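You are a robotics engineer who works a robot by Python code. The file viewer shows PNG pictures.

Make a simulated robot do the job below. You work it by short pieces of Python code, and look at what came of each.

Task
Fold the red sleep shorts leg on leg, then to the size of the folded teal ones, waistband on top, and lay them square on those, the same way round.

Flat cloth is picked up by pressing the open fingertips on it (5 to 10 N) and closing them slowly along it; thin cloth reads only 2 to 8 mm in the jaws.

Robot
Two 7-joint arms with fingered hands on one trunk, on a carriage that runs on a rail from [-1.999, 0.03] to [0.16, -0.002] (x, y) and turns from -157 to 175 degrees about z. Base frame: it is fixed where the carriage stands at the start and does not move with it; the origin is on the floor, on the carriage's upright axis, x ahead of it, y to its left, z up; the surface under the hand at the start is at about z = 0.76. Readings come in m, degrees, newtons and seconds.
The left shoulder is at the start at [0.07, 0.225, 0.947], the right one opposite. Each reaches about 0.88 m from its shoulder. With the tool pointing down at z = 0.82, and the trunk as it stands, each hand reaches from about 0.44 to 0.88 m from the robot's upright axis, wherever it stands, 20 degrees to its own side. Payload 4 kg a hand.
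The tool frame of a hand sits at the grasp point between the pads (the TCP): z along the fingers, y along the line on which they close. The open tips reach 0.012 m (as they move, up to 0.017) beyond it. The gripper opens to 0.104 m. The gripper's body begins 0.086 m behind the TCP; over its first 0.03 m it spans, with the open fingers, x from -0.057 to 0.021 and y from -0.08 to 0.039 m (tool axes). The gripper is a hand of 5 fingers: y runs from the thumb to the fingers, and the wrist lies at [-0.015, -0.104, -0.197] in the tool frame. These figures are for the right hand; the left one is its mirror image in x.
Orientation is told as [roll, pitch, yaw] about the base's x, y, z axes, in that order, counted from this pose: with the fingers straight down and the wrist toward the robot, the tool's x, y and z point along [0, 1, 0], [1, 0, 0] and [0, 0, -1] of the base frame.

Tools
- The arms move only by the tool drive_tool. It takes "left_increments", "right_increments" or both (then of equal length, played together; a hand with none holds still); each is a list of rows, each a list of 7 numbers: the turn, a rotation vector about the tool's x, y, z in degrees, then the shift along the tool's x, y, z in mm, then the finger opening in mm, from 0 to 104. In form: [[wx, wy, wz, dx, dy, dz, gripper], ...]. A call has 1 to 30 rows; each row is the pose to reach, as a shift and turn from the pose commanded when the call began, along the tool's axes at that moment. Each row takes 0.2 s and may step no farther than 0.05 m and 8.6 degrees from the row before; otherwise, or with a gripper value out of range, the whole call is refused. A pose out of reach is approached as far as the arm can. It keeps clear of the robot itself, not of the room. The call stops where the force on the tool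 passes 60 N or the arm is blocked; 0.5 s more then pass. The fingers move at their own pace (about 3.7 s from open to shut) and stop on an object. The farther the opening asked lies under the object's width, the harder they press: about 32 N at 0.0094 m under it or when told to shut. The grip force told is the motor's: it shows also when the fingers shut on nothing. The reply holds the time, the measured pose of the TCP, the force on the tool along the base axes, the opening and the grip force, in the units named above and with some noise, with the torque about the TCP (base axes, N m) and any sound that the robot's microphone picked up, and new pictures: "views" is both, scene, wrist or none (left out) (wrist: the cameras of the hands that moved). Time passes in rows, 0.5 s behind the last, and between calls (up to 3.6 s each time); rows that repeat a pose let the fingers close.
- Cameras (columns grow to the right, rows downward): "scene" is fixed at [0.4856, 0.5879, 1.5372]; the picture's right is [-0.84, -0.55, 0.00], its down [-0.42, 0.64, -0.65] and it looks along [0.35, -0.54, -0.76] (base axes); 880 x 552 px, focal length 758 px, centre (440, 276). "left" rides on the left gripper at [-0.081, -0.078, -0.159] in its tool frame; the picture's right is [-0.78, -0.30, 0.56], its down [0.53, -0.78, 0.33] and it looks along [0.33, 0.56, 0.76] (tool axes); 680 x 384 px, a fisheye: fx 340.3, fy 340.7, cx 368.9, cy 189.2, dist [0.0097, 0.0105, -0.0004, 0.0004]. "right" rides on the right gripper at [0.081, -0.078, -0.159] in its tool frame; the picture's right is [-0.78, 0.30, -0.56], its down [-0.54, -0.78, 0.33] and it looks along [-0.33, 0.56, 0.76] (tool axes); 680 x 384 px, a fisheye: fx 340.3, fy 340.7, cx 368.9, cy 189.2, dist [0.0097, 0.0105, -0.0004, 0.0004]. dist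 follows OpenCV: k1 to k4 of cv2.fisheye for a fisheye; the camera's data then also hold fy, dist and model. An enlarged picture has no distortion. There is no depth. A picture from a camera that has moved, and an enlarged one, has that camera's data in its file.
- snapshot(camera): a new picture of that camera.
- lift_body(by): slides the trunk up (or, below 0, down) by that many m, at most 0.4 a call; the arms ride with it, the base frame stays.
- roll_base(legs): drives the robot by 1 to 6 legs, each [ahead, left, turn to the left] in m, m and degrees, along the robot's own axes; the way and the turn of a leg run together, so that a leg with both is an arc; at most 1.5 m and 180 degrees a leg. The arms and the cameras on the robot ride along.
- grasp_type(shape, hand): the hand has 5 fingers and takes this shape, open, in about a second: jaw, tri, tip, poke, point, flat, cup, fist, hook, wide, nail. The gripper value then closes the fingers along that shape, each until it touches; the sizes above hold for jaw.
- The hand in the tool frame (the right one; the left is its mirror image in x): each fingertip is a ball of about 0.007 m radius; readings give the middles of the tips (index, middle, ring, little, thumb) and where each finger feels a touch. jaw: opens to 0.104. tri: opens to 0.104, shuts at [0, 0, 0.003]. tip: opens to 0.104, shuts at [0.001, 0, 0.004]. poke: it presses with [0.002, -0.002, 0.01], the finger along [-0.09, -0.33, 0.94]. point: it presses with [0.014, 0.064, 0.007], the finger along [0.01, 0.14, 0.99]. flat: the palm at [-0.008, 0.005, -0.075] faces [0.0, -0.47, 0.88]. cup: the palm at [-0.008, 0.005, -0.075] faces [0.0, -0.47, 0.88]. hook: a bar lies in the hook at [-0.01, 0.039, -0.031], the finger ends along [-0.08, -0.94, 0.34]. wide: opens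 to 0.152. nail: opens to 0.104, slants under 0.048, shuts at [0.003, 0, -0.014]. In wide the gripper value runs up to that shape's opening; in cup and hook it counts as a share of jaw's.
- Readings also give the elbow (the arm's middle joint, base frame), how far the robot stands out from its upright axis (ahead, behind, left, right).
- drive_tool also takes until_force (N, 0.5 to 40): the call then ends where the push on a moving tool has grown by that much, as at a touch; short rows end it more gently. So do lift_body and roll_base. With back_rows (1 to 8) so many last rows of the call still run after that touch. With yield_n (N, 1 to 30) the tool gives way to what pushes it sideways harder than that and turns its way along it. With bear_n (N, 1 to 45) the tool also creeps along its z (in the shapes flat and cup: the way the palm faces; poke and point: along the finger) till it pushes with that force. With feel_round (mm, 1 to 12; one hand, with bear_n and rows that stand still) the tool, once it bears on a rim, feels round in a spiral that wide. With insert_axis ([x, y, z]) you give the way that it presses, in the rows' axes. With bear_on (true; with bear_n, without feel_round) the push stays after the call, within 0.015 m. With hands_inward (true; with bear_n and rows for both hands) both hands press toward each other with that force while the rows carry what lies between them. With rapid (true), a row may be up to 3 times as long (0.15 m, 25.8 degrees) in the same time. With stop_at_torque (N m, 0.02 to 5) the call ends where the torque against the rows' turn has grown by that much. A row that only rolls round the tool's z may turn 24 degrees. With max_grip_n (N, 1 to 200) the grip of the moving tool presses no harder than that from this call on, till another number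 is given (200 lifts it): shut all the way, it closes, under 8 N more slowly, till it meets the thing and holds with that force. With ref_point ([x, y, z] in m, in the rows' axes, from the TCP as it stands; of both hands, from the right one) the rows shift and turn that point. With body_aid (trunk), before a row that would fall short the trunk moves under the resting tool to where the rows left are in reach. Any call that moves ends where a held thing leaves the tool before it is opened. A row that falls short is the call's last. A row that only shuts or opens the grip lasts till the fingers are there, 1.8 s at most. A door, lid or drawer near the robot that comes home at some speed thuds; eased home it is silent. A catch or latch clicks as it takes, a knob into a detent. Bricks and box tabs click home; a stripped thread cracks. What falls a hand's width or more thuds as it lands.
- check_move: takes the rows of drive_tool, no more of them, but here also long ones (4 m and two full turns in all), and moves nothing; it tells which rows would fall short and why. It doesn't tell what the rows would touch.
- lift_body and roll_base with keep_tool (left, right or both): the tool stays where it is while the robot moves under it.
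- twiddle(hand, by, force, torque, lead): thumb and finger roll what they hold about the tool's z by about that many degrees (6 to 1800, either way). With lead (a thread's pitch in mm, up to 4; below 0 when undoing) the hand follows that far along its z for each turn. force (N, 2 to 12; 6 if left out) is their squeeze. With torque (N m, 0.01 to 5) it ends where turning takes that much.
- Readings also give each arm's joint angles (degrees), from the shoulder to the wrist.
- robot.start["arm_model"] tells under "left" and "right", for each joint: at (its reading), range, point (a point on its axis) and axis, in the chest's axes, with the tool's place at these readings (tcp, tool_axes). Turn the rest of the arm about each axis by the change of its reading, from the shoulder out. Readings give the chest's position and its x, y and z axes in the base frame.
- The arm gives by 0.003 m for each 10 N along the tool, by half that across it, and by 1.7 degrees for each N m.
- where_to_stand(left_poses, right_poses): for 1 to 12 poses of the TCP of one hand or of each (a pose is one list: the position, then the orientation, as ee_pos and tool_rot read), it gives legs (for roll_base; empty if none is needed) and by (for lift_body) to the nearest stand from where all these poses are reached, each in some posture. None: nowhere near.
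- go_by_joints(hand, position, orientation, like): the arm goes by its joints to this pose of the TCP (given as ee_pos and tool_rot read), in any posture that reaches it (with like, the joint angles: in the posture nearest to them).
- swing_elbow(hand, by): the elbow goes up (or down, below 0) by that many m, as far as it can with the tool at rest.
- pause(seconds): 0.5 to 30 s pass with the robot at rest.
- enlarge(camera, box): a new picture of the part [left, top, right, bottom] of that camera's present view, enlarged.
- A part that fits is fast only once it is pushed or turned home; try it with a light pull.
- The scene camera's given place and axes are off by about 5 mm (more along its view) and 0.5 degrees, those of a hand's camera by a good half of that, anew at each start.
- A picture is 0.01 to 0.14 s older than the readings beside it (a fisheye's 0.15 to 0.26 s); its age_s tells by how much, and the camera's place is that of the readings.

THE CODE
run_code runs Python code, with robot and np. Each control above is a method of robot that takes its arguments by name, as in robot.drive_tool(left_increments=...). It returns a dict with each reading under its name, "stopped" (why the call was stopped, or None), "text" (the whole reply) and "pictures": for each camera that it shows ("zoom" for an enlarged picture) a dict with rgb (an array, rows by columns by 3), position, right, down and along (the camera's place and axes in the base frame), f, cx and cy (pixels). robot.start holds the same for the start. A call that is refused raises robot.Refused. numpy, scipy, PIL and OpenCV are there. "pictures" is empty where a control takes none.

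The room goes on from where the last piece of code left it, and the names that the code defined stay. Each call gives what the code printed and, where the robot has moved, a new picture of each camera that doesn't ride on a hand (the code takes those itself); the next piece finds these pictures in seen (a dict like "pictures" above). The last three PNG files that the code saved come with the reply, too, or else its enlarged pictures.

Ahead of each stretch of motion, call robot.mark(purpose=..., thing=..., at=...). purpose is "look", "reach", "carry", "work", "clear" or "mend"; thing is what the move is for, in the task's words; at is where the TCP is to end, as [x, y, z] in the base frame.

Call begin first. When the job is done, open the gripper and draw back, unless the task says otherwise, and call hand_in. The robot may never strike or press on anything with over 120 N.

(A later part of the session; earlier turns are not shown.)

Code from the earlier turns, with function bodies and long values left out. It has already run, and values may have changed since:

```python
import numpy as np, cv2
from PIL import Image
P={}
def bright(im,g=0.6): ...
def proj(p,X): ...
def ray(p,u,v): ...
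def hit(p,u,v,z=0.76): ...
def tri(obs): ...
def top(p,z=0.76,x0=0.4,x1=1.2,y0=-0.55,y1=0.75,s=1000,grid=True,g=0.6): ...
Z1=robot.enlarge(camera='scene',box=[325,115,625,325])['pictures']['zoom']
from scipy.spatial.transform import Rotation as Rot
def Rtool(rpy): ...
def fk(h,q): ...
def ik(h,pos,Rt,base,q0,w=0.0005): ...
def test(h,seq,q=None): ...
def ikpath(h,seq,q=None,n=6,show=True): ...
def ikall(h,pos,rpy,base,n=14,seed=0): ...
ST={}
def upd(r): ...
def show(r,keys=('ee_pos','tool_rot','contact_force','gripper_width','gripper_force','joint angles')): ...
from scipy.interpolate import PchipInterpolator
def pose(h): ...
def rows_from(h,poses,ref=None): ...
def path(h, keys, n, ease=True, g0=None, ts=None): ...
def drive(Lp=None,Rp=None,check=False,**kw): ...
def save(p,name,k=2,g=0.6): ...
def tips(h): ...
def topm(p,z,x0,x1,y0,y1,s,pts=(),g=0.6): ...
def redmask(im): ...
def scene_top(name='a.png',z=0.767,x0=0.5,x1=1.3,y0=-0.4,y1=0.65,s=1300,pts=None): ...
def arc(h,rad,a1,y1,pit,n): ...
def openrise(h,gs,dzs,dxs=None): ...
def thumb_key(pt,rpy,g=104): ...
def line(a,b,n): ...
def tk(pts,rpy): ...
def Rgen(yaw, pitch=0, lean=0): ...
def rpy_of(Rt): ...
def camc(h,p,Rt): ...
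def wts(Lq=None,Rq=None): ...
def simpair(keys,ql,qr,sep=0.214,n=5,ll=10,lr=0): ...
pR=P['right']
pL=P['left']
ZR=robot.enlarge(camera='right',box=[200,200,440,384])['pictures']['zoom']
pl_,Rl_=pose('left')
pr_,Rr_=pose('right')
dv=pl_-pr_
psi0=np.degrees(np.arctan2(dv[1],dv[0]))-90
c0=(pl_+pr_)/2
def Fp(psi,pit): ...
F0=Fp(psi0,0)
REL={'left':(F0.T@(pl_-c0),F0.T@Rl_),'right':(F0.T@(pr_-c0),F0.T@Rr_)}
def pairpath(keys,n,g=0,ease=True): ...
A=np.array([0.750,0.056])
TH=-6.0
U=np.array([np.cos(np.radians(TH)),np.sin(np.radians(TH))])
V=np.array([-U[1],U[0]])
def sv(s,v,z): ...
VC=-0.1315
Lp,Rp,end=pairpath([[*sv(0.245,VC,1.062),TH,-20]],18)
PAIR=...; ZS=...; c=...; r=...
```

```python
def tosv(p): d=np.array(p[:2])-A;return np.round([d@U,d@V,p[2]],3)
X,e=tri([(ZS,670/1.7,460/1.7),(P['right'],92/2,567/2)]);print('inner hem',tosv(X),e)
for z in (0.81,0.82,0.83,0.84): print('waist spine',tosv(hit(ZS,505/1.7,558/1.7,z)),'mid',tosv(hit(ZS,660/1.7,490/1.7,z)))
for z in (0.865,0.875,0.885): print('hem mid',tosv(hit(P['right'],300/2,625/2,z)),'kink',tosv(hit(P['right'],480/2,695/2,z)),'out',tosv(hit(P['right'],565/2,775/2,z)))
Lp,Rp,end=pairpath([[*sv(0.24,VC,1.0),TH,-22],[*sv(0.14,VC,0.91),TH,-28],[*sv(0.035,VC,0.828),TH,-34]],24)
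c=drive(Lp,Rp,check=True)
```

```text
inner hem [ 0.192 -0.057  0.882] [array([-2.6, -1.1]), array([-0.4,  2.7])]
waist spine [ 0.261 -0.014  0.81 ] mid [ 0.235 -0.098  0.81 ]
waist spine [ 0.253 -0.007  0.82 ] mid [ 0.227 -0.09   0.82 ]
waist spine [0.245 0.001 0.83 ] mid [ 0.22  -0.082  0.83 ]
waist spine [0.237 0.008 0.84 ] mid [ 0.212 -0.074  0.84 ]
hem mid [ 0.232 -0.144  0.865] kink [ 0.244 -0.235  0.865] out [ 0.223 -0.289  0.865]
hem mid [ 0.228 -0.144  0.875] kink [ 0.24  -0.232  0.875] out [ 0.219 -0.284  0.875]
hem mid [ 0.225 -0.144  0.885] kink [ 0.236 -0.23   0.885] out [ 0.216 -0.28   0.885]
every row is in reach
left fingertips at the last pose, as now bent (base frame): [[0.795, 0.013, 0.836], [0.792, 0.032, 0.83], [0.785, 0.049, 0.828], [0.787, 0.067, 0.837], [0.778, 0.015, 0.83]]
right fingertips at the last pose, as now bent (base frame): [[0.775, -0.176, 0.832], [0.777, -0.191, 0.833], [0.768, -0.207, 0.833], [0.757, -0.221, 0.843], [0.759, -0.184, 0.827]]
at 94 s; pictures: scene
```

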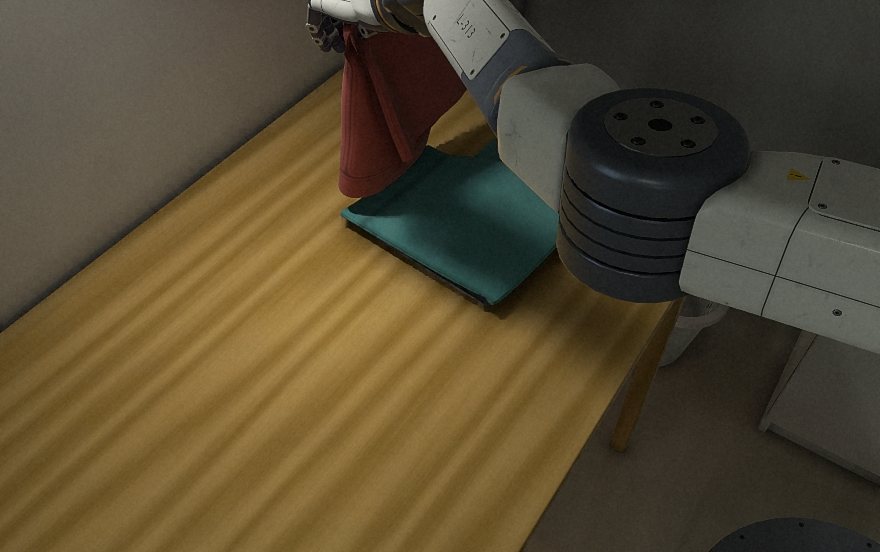

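```python
Lp,Rp,end=pairpath([[*sv(0.292,VC,1.045),TH,-29],[*sv(0.283,VC,1.008),TH,-30],[*sv(0.24,VC,0.977),TH,-30],[*sv(0.185,VC,0.937),TH,-31]],18)
c=drive(Lp,Rp,check=True)
if 'every row' in c['text']:
    r=drive(Lp,Rp,views='none');PAIR=end;print(r['right_elbow'],r['left_elbow'])
    for c in('left','right'):
        P[c]=robot.snapshot(camera=c)['pictures'][c];save(P[c],c+'.png')
    ZS=robot.enlarge(camera='scene',box=[260,40,620,330])['pictures']['zoom'];save(ZS,'a.png',k=1.7,g=0.55)
```

```text
every row is in reach
left fingertips at the last pose, as now bent (base frame): [[0.945, -0.003, 0.944], [0.942, 0.016, 0.939], [0.934, 0.033, 0.936], [0.937, 0.051, 0.945], [0.927, 0.0, 0.939]]
right fingertips at the last pose, as now bent (base frame): [[0.924, -0.192, 0.94], [0.927, -0.207, 0.942], [0.917, -0.223, 0.941], [0.907, -0.238, 0.953], [0.908, -0.201, 0.936]]
t 98.5 stopped None
left ('ee_pos', [0.9297, 0.0074, 0.9387]) ('tool_rot', [-10.4, -33.9, -5.6]) ('contact_force', [-0.7, -1.0, -1.3]) ('gripper_width', 0.0023) ('gripper_force', 31.9) ('joint angles', [63.8, 17.7, -84.5, 65.8, -7.4, -34.8, 94.4])
right ('ee_pos', [0.9107, -0.1946, 0.9364]) ('tool_rot', [0.0, -32.6, -5.6]) ('contact_force', [0.1, 0.5, -0.1]) ('gripper_width', 0.0078) ('gripper_force', 31.8) ('joint angles', [61.1, 32.8, -81.3, 78.4, -5.5, -49.6, 88.3])
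[0.484, -0.399, 1.119] [0.528, 0.303, 1.116]
at 99 s; pictures: scene, left.png, right.png, a.png
```

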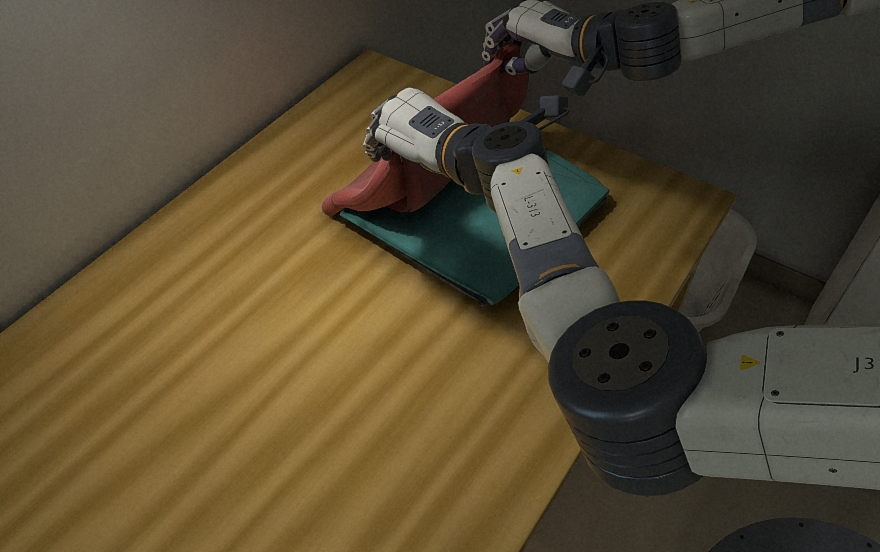

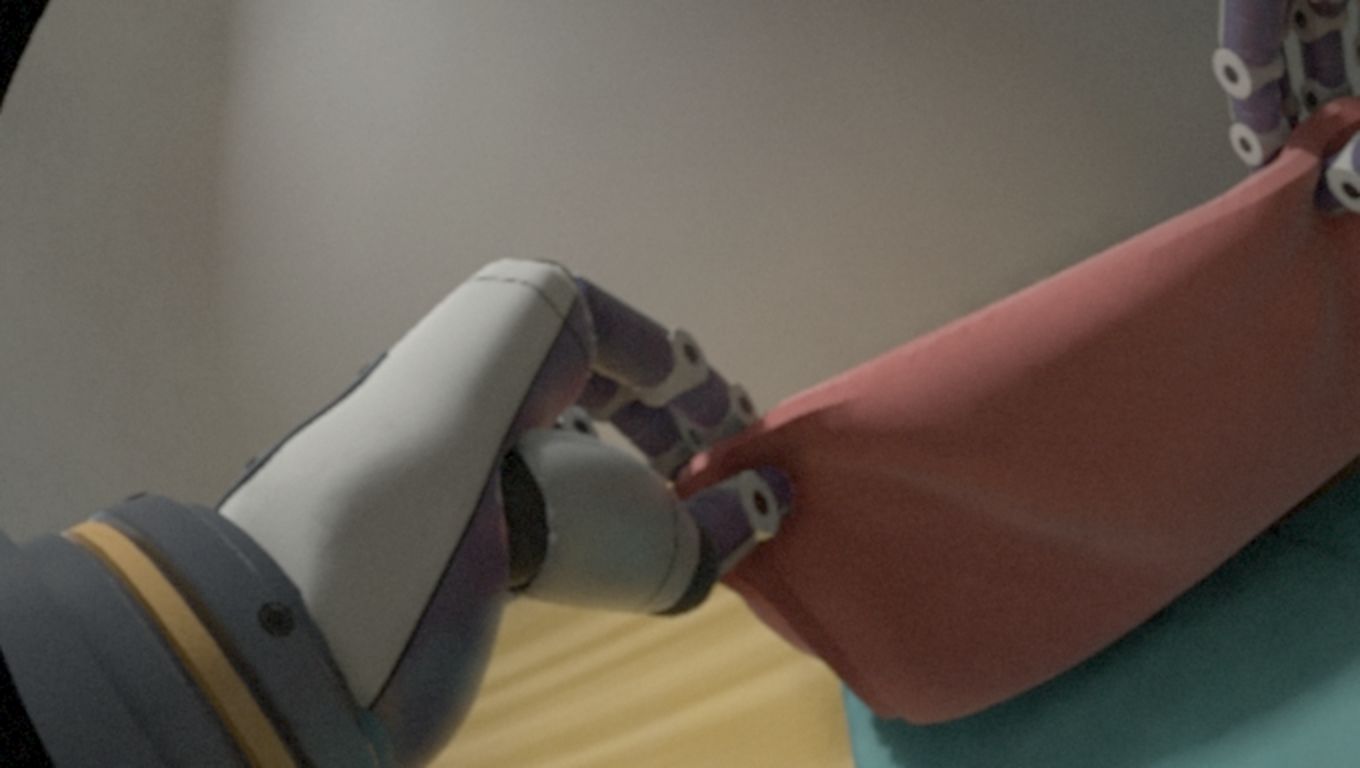

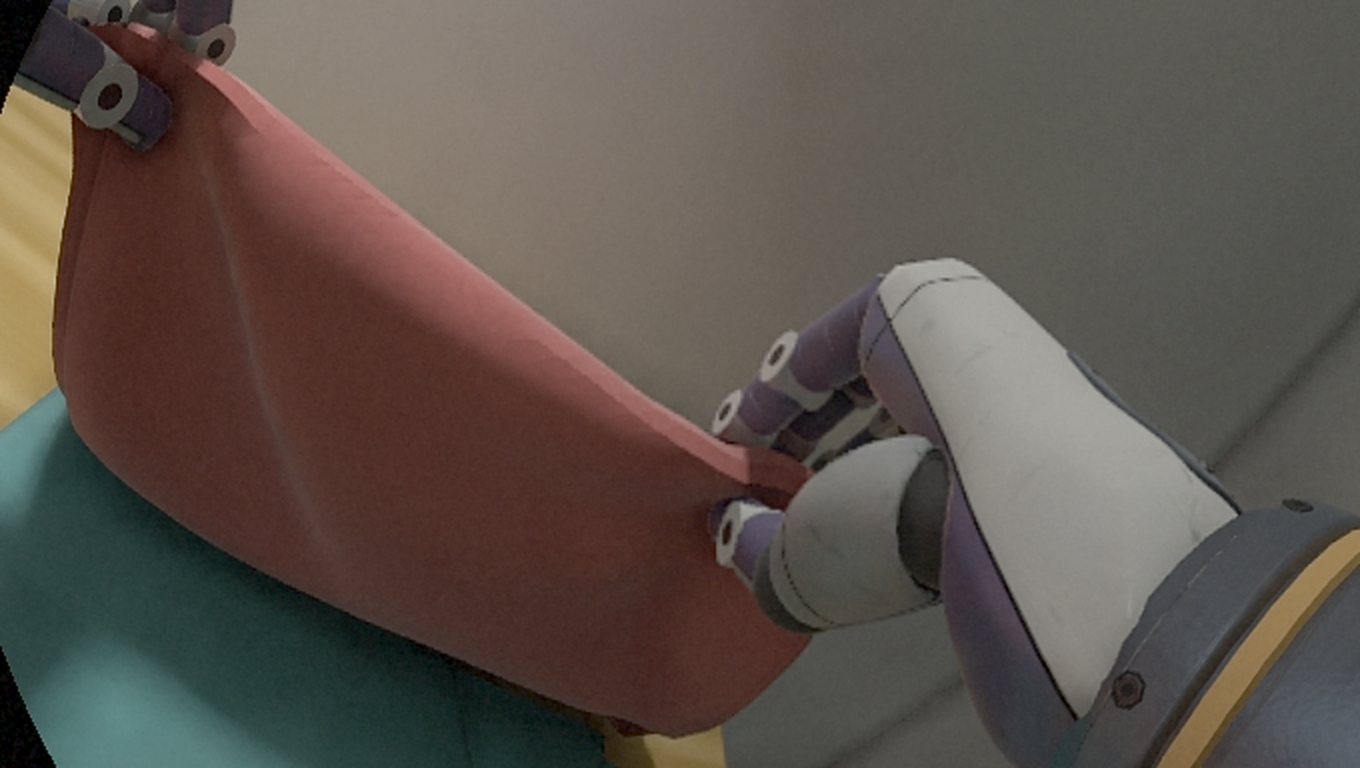

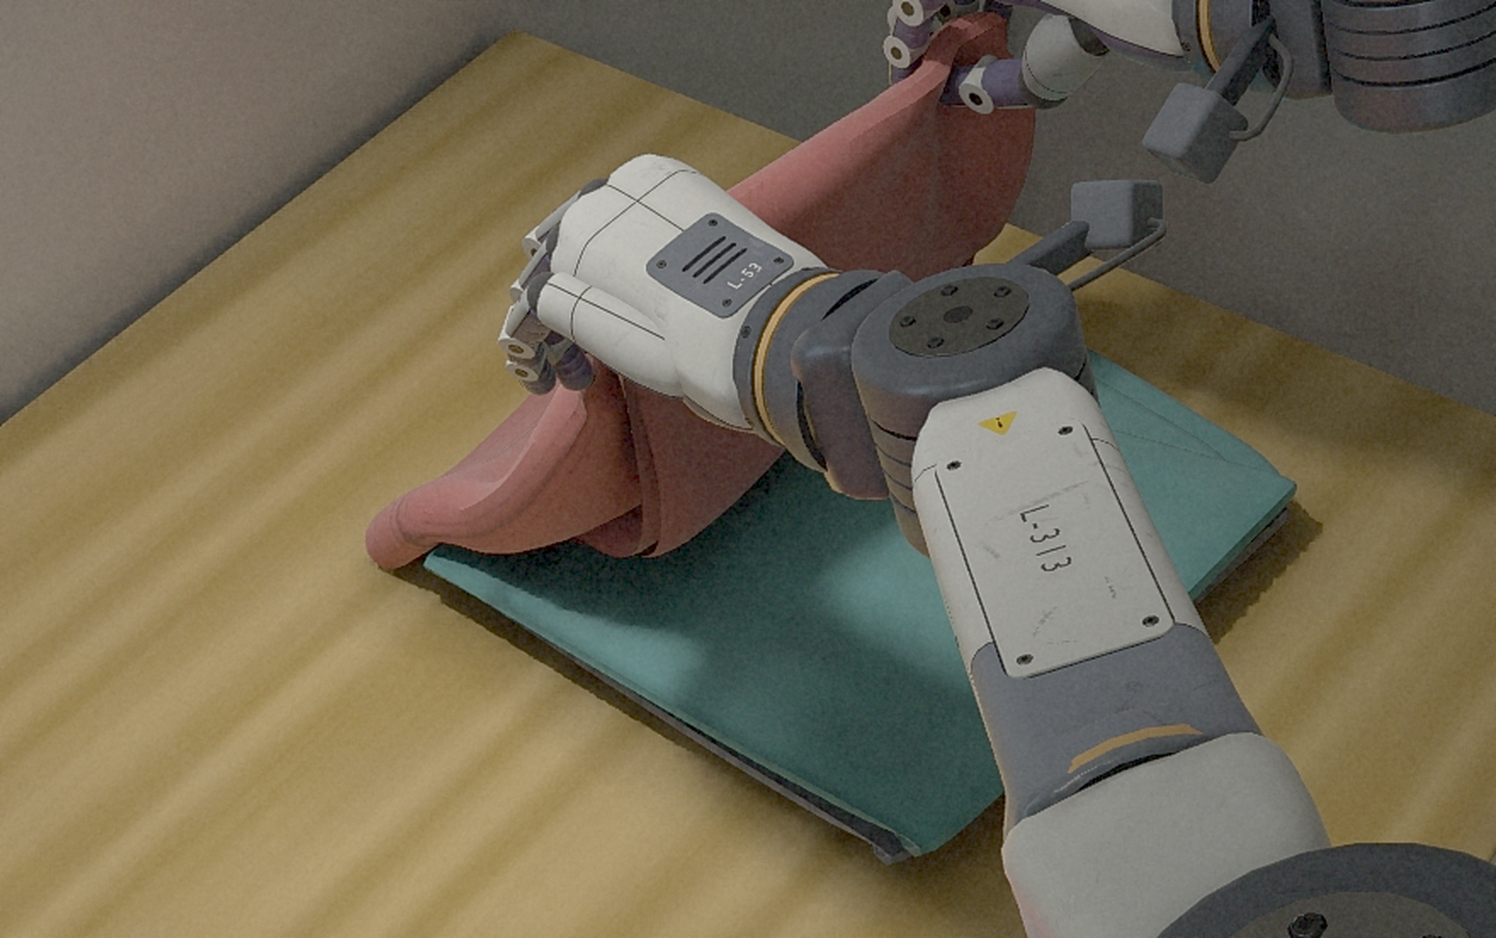

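```python
Lp,Rp,end=pairpath([[*sv(0.04,VC,0.826),TH,-35]],14)
def pred(h,poses,base,q):
    q=np.array(q,float)
    for p,Rt,g in poses:
        q,e,er,pts=ik(h,p,Rt,base,q,w=0.01)
    return np.round(q),round(e,4),pts[3]
cz=ST['chest position'][2]
for base in ((0.158,-0.7,cz),(0.158,8,cz),(0.08,-0.7,cz),(0.158,-0.7,cz-0.1),(0.158,-0.7,cz+0.05)):
    print(base,pred('right',Rp,base,ST['right_joint angles']),pred('left',Lp,base,ST['left_joint angles']))
print(ST['stands out'])
c=drive(Lp,Rp,check=True)
Zc=robot.enlarge(camera='scene',box=[700,120,880,480])['pictures']['zoom'];save(Zc,'a.png',k=1.5,g=0.45)
```

```text
(0.158, -0.7, 1.2598) (array([ 41.,  38., -85.,  93., -33., -63., 106.]), np.float64(0.0), array([ 0.409, -0.423,  1.052])) (array([ 42.,  26., -84.,  84., -39., -47., 110.]), np.float64(0.0), array([0.445, 0.352, 1.028]))
(0.158, 8, 1.2598) (array([ 38.,  48., -84.,  99., -33., -68., 111.]), np.float64(0.0), array([ 0.441, -0.43 ,  1.071])) (array([ 43.,  16., -84.,  76., -40., -41., 108.]), np.float64(0.0), array([0.414, 0.336, 1.02 ]))
(0.08, -0.7, 1.2598) (array([ 46.,  31., -82.,  78., -30., -52., 105.]), np.float64(0.0), array([ 0.363, -0.388,  1.052])) (array([ 45.,  18., -77.,  66., -41., -35., 111.]), np.float64(0.0), array([0.389, 0.311, 1.03 ]))
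(0.158, -0.7, 1.1598) (array([ 51.,  44., -85., 109., -21., -69.,  96.]), np.float64(0.0), array([ 0.422, -0.452,  0.998])) (array([ 53.,  32., -86., 100., -23., -56., 101.]), np.float64(0.0), array([0.473, 0.382, 0.98 ]))
(0.158, -0.7, 1.3098) (array([ 38.,  34., -85.,  84., -39., -59., 112.]), np.float64(0.0), array([ 0.403, -0.403,  1.079])) (array([ 38.,  22., -82.,  74., -49., -43., 118.]), np.float64(0.0), array([0.431, 0.33 , 1.056]))
[0.8, 2.38, 0.38, 0.47]
every row is in reach
left fingertips at the last pose, as now bent (base frame): [[0.801, 0.012, 0.833], [0.798, 0.031, 0.828], [0.79, 0.048, 0.825], [0.793, 0.066, 0.834], [0.784, 0.014, 0.827]]
right fingertips at the last pose, as now bent (base frame): [[0.779, -0.178, 0.83], [0.782, -0.194, 0.832], [0.773, -0.21, 0.831], [0.761, -0.224, 0.842], [0.764, -0.187, 0.826]]
at 99 s; pictures: scene, a.png
```

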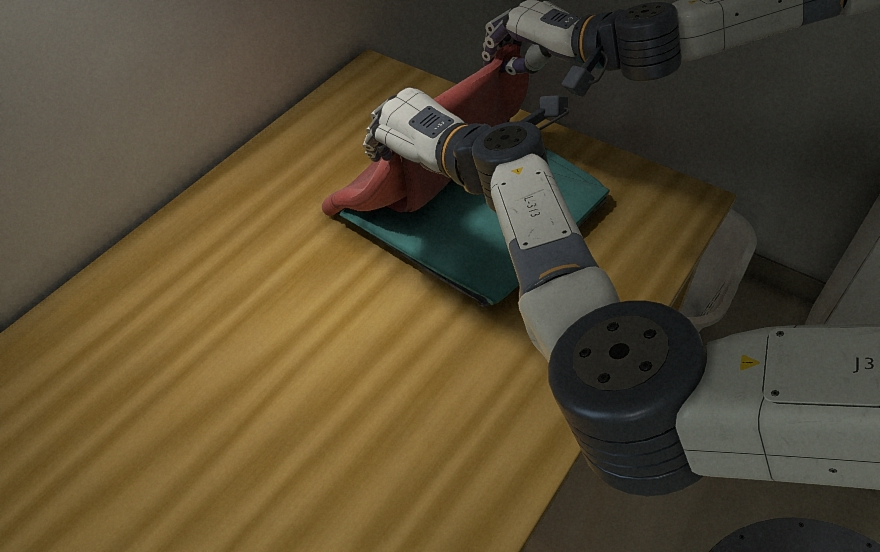

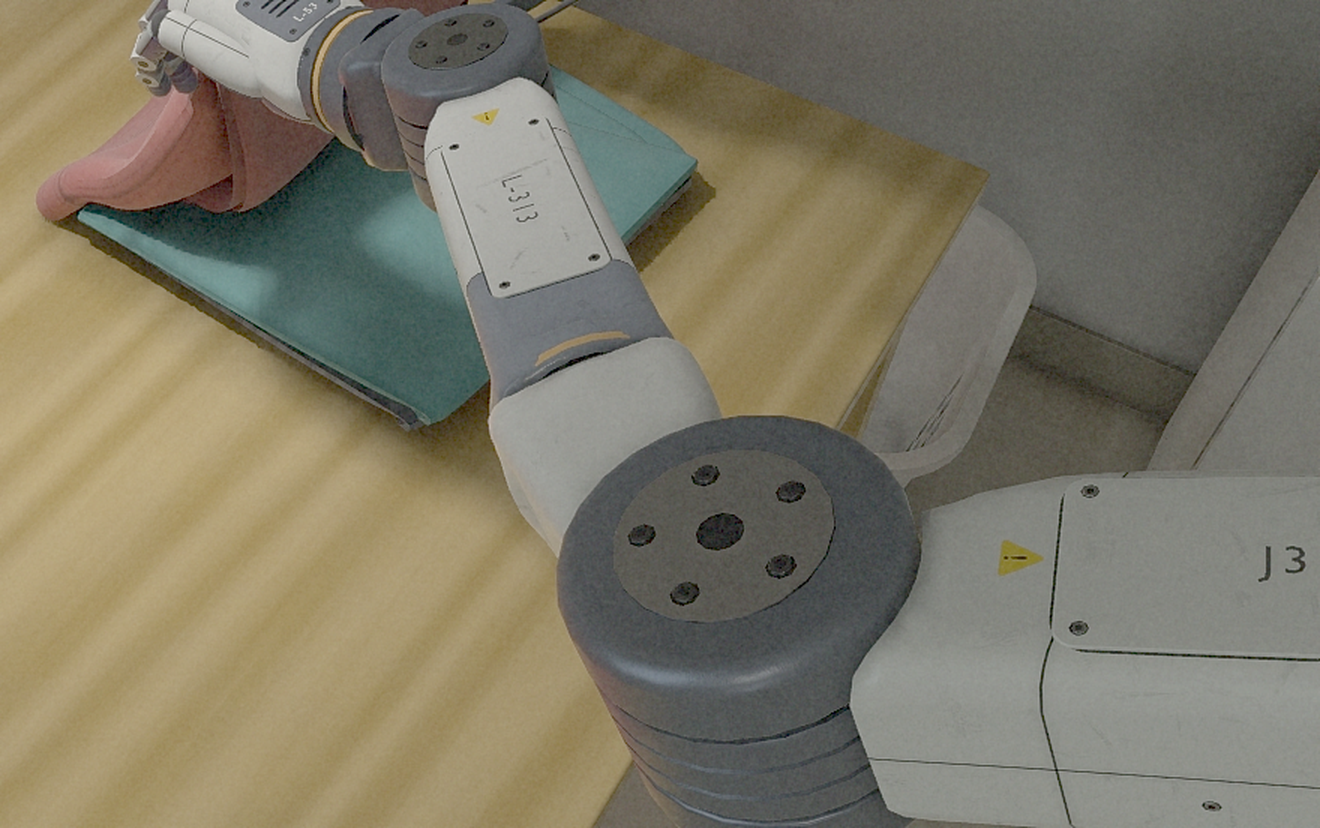

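```python
Lp,Rp,end=pairpath([[*sv(0.038,VC,0.829),TH,-35]],15)
r=drive(Lp,Rp,views='none');PAIR=end;print(r['right_elbow'],r['left_elbow'],r['stands out'])
for c in('left','right'):
    P[c]=robot.snapshot(camera=c)['pictures'][c];save(P[c],c+'.png')
ZS=robot.enlarge(camera='scene',box=[300,90,640,340])['pictures']['zoom'];save(ZS,'a.png',k=1.7,g=0.55)
```

```text
t 102.2 stopped None
left ('ee_pos', [0.7845, 0.0226, 0.8295]) ('tool_rot', [-10.3, -38.0, -5.8]) ('contact_force', [0.2, -1.4, -0.6]) ('gripper_width', 0.0023) ('gripper_force', 31.9) ('joint angles', [43.0, 26.7, -84.9, 84.8, -39.0, -47.8, 111.1])
right ('ee_pos', [0.7644, -0.1804, 0.828]) ('tool_rot', [-0.9, -36.6, -4.9]) ('contact_force', [0.8, 0.7, -0.1]) ('gripper_width', 0.0078) ('gripper_force', 31.7) ('joint angles', [42.3, 38.3, -86.0, 94.1, -32.7, -63.6, 105.6])
[0.411, -0.426, 1.054] [0.446, 0.354, 1.033] [0.66, 2.38, 0.43, 0.49]
at 102 s; pictures: scene, left.png, right.png, a.png
```

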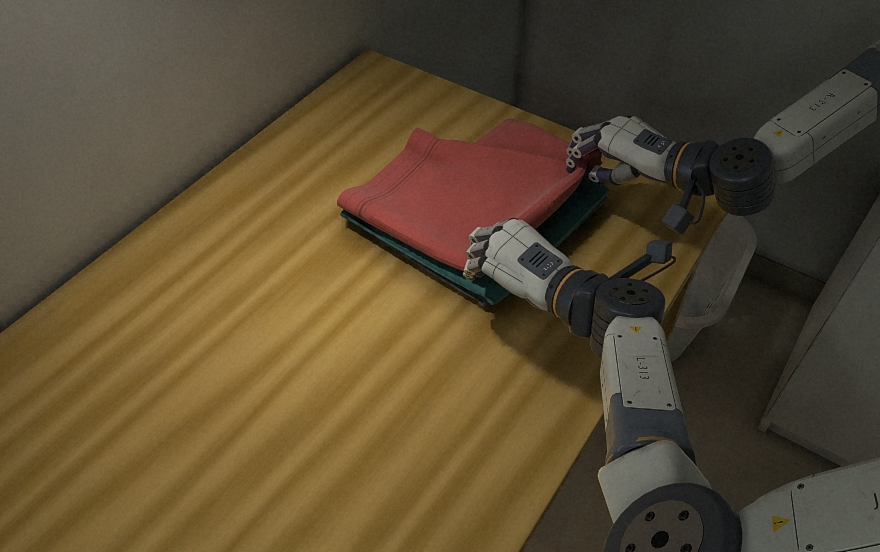

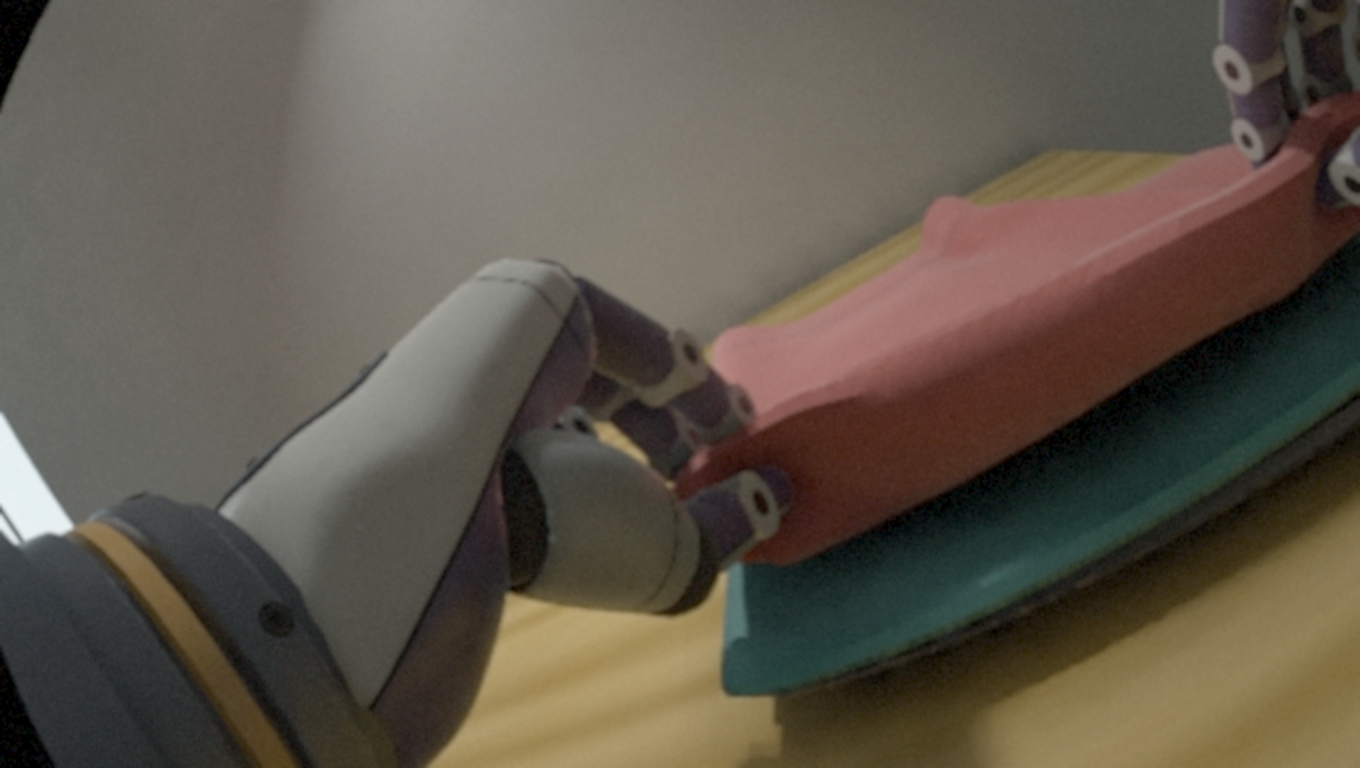

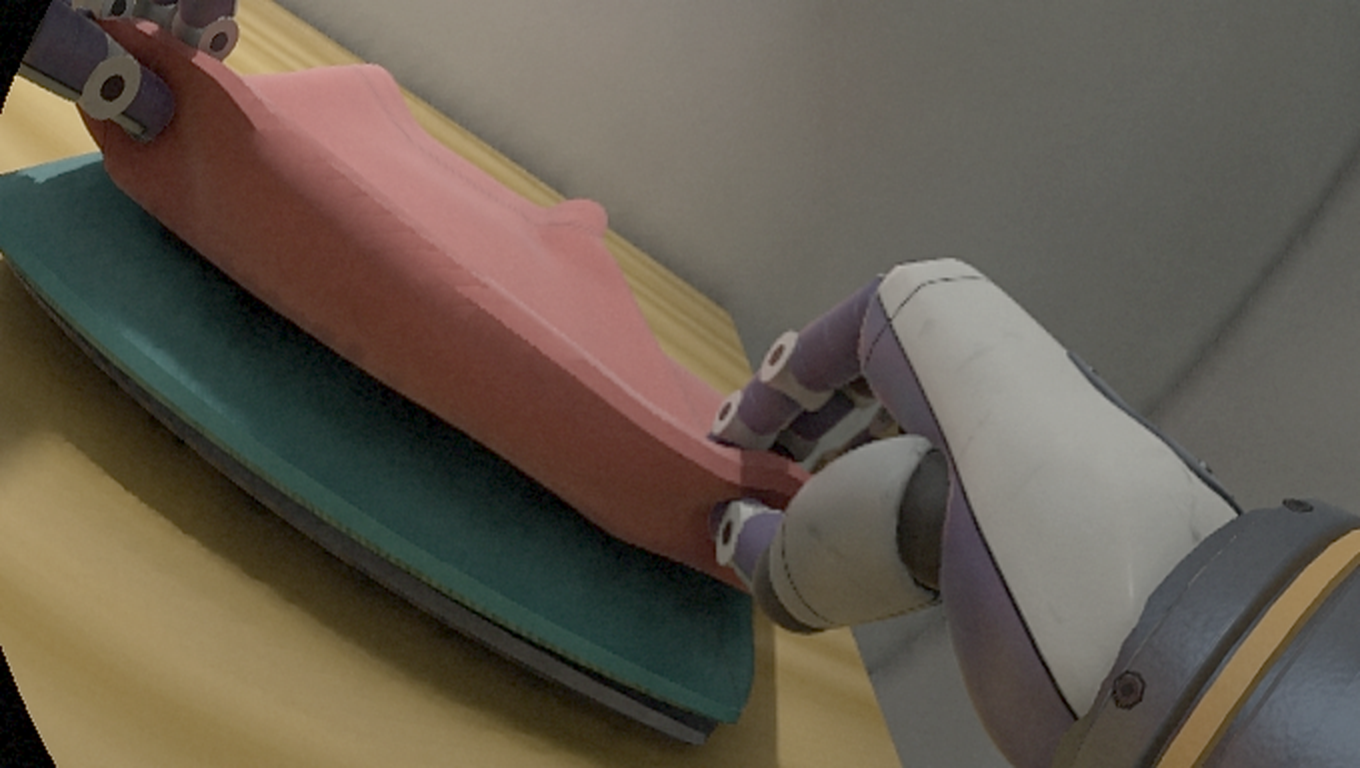

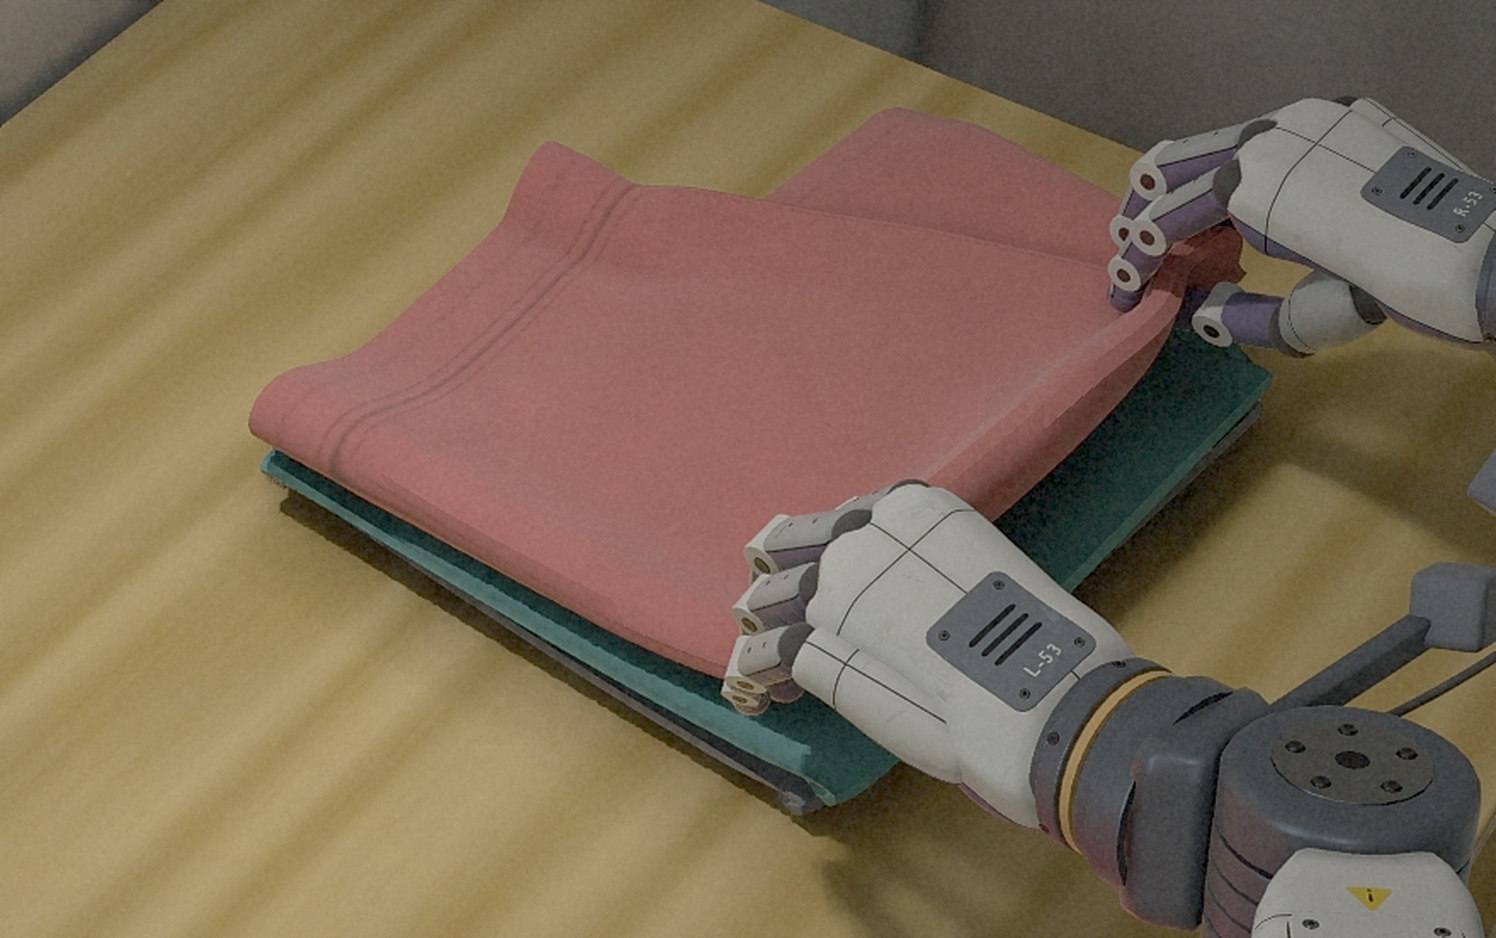

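```python
def topsv(p,z,s0=-0.06,s1=0.34,v0=-0.36,v1=0.06,k=2200,g=0.55,outline=True):
    ss=s1-np.arange(int((s1-s0)*k))/k;vs=v1-np.arange(int((v1-v0)*k))/k
    Sg,Vg=np.meshgrid(ss,vs,indexing='ij')
    X=np.stack([A[0]+Sg*U[0]+Vg*V[0],A[1]+Sg*U[1]+Vg*V[1],np.full_like(Sg,z)],-1)
    uv=proj(p,X).astype(np.float32);im=cv2.remap(bright(p['rgb'],g),uv[...,0],uv[...,1],cv2.INTER_CUBIC)
    if outline:
        pts=np.array([[(v1-q[1])*k,(s1-q[0])*k] for q in TEAL],np.int32);cv2.polylines(im,[pts],True,(255,255,0),1)
    return im
k=880/1500
TEAL=[tosv(hit(Z1,u*k,v*k,0.794)) for u,v in [(146,445),(541,134),(645,180),(750,188),(877,79),(912,92),(939,74),(1290,283),(1353,338),(835,842)]]
print(np.array(TEAL))
Image.fromarray(np.hstack([topsv(ZS,0.80),topsv(ZS,0.815)])).save('a.png')
for n,(u,v),zs in [('waist spine',(252,425),(0.805,0.815)),('waist out',(550,142),(0.815,0.83)),('waist mid',(430,290),(0.805,0.812)),('hem out',(890,108),(0.80,0.81)),('spine mid',(560,600),(0.805,0.815))]:
    print(n,[tosv(hit(ZS,u/1.7,v/1.7,z)) for z in zs])
print('bump',tri([(P['left'],950/2,197/2),(P['right'],585/2,200/2)]))
print('teal near-left',tosv(tri([(P['left'],725/2,690/2),(ZS,835/1.7,803/1.7)])[0]),'near-right',tosv(tri([(P['right'],738/2,720/2),(ZS,1270/1.7,378/1.7)])[0]))
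print(tosv(pose('left')[0]),tosv(pose('right')[0]))
```

```text
[[ 0.259  0.01   0.794]
 [ 0.259 -0.181  0.794]
 [ 0.217 -0.185  0.794]
 [ 0.187 -0.204  0.794]
 [ 0.188 -0.276  0.794]
 [ 0.175 -0.278  0.794]
 [ 0.173 -0.292  0.794]
 [ 0.024 -0.277  0.794]
 [-0.005 -0.267  0.794]
 [ 0.001  0.001  0.794]]
waist spine [array([0.268, 0.003, 0.805]), array([0.26 , 0.01 , 0.815])]
waist out [array([ 0.281, -0.182,  0.815]), array([ 0.268, -0.168,  0.83 ])]
waist mid [array([ 0.267, -0.094,  0.805]), array([ 0.261, -0.088,  0.812])]
hem out [array([ 0.198, -0.302,  0.8  ]), array([ 0.191, -0.291,  0.81 ])]
spine mid [array([ 0.124, -0.002,  0.805]), array([0.118, 0.005, 0.815])]
bump (array([ 0.937, -0.117,  0.839]), [array([0.9, 1.6]), array([ 1.2, -1.6])])
teal near-left [ 0.005 -0.001  0.791] near-right [-0.009 -0.256  0.8  ]
[ 0.038 -0.03   0.83 ] [ 0.039 -0.234  0.828]
at 102 s; pictures: a.png
```

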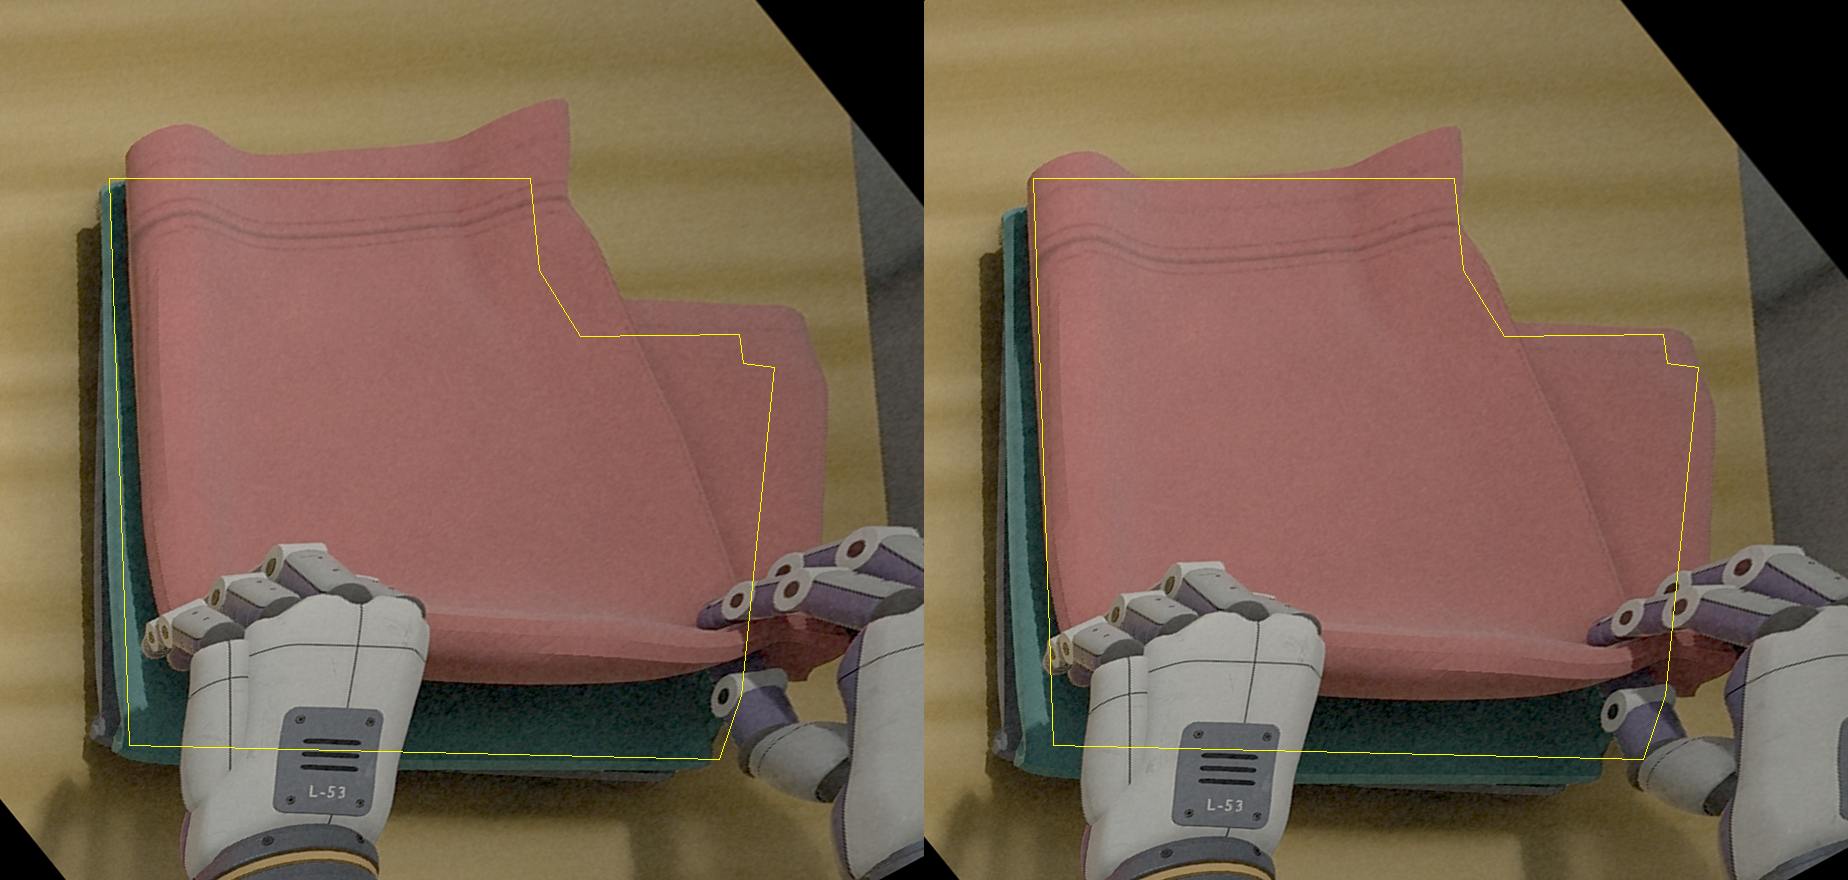

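```python
Lp,Rp,end=pairpath([[*sv(0.026,VC+0.004,0.822),TH-0.7,-35]],4)
r=drive(Lp,Rp,views='none');PAIR=end
robot.mark(purpose='clear',thing='folded red sleep shorts',at=[0.735,-0.173,0.98])
gs=[12,22,32,42,52,62,70,70,70,70,70,70,70]
dz=[0,0,.001,.003,.005,.007,.009,.011,.013,.015,.017,.019,.021]
ds=[0,0,0,0,0,-.001,-.002,-.004,-.007,-.010,-.013,-.016,-.018]
def rel(h):
    p,Ra=pose(h);return [(p+[s*U[0],s*U[1],z],Ra,g) for g,z,s in zip(gs,dz,ds)]
r=drive(rel('left'),rel('right'),views='none');print(r['right_elbow'],tosv(tips('left')[4]),tosv(tips('right')[4]))
for c in('left','right'):
    P[c]=robot.snapshot(camera=c)['pictures'][c];save(P[c],c+'.png')
ZS=robot.enlarge(camera='scene',box=[300,90,640,340])['pictures']['zoom'];save(ZS,'a.png',k=1.7,g=0.55)
```

```text
t 103.3 stopped None
left ('ee_pos', [0.7737, 0.0275, 0.8233]) ('tool_rot', [-10.4, -38.0, -5.7]) ('contact_force', [0.2, -1.3, -0.4]) ('gripper_width', 0.0023) ('gripper_force', 31.9) ('joint angles', [41.5, 27.8, -84.9, 86.1, -40.7, -48.3, 111.8])
right ('ee_pos', [0.751, -0.1747, 0.8213]) ('tool_rot', [-0.4, -36.2, -6.1]) ('contact_force', [0.8, 0.3, 0.2]) ('gripper_width', 0.0078) ('gripper_force', 32.0) ('joint angles', [40.6, 37.8, -85.9, 95.1, -33.3, -65.9, 105.8])
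t 107.1 stopped None
left ('ee_pos', [0.7555, 0.0299, 0.8442]) ('tool_rot', [-10.3, -38.0, -5.7]) ('contact_force', [-0.2, -0.2, -0.3]) ('gripper_width', 0.0702) ('gripper_force', 0.0) ('joint angles', [42.2, 30.7, -85.7, 93.3, -37.8, -52.1, 108.6])
right ('ee_pos', [0.7326, -0.173, 0.8424]) ('tool_rot', [-0.4, -36.2, -6.2]) ('contact_force', [-0.2, 0.2, 0.4]) ('gripper_width', 0.0706) ('gripper_force', 0.1) ('joint angles', [41.1, 40.2, -86.5, 101.8, -32.1, -69.7, 103.7])
[0.402, -0.435, 1.055] [-0.024 -0.026  0.816] [-0.026 -0.23   0.814]
at 107 s; pictures: scene, left.png, right.png, a.png
```

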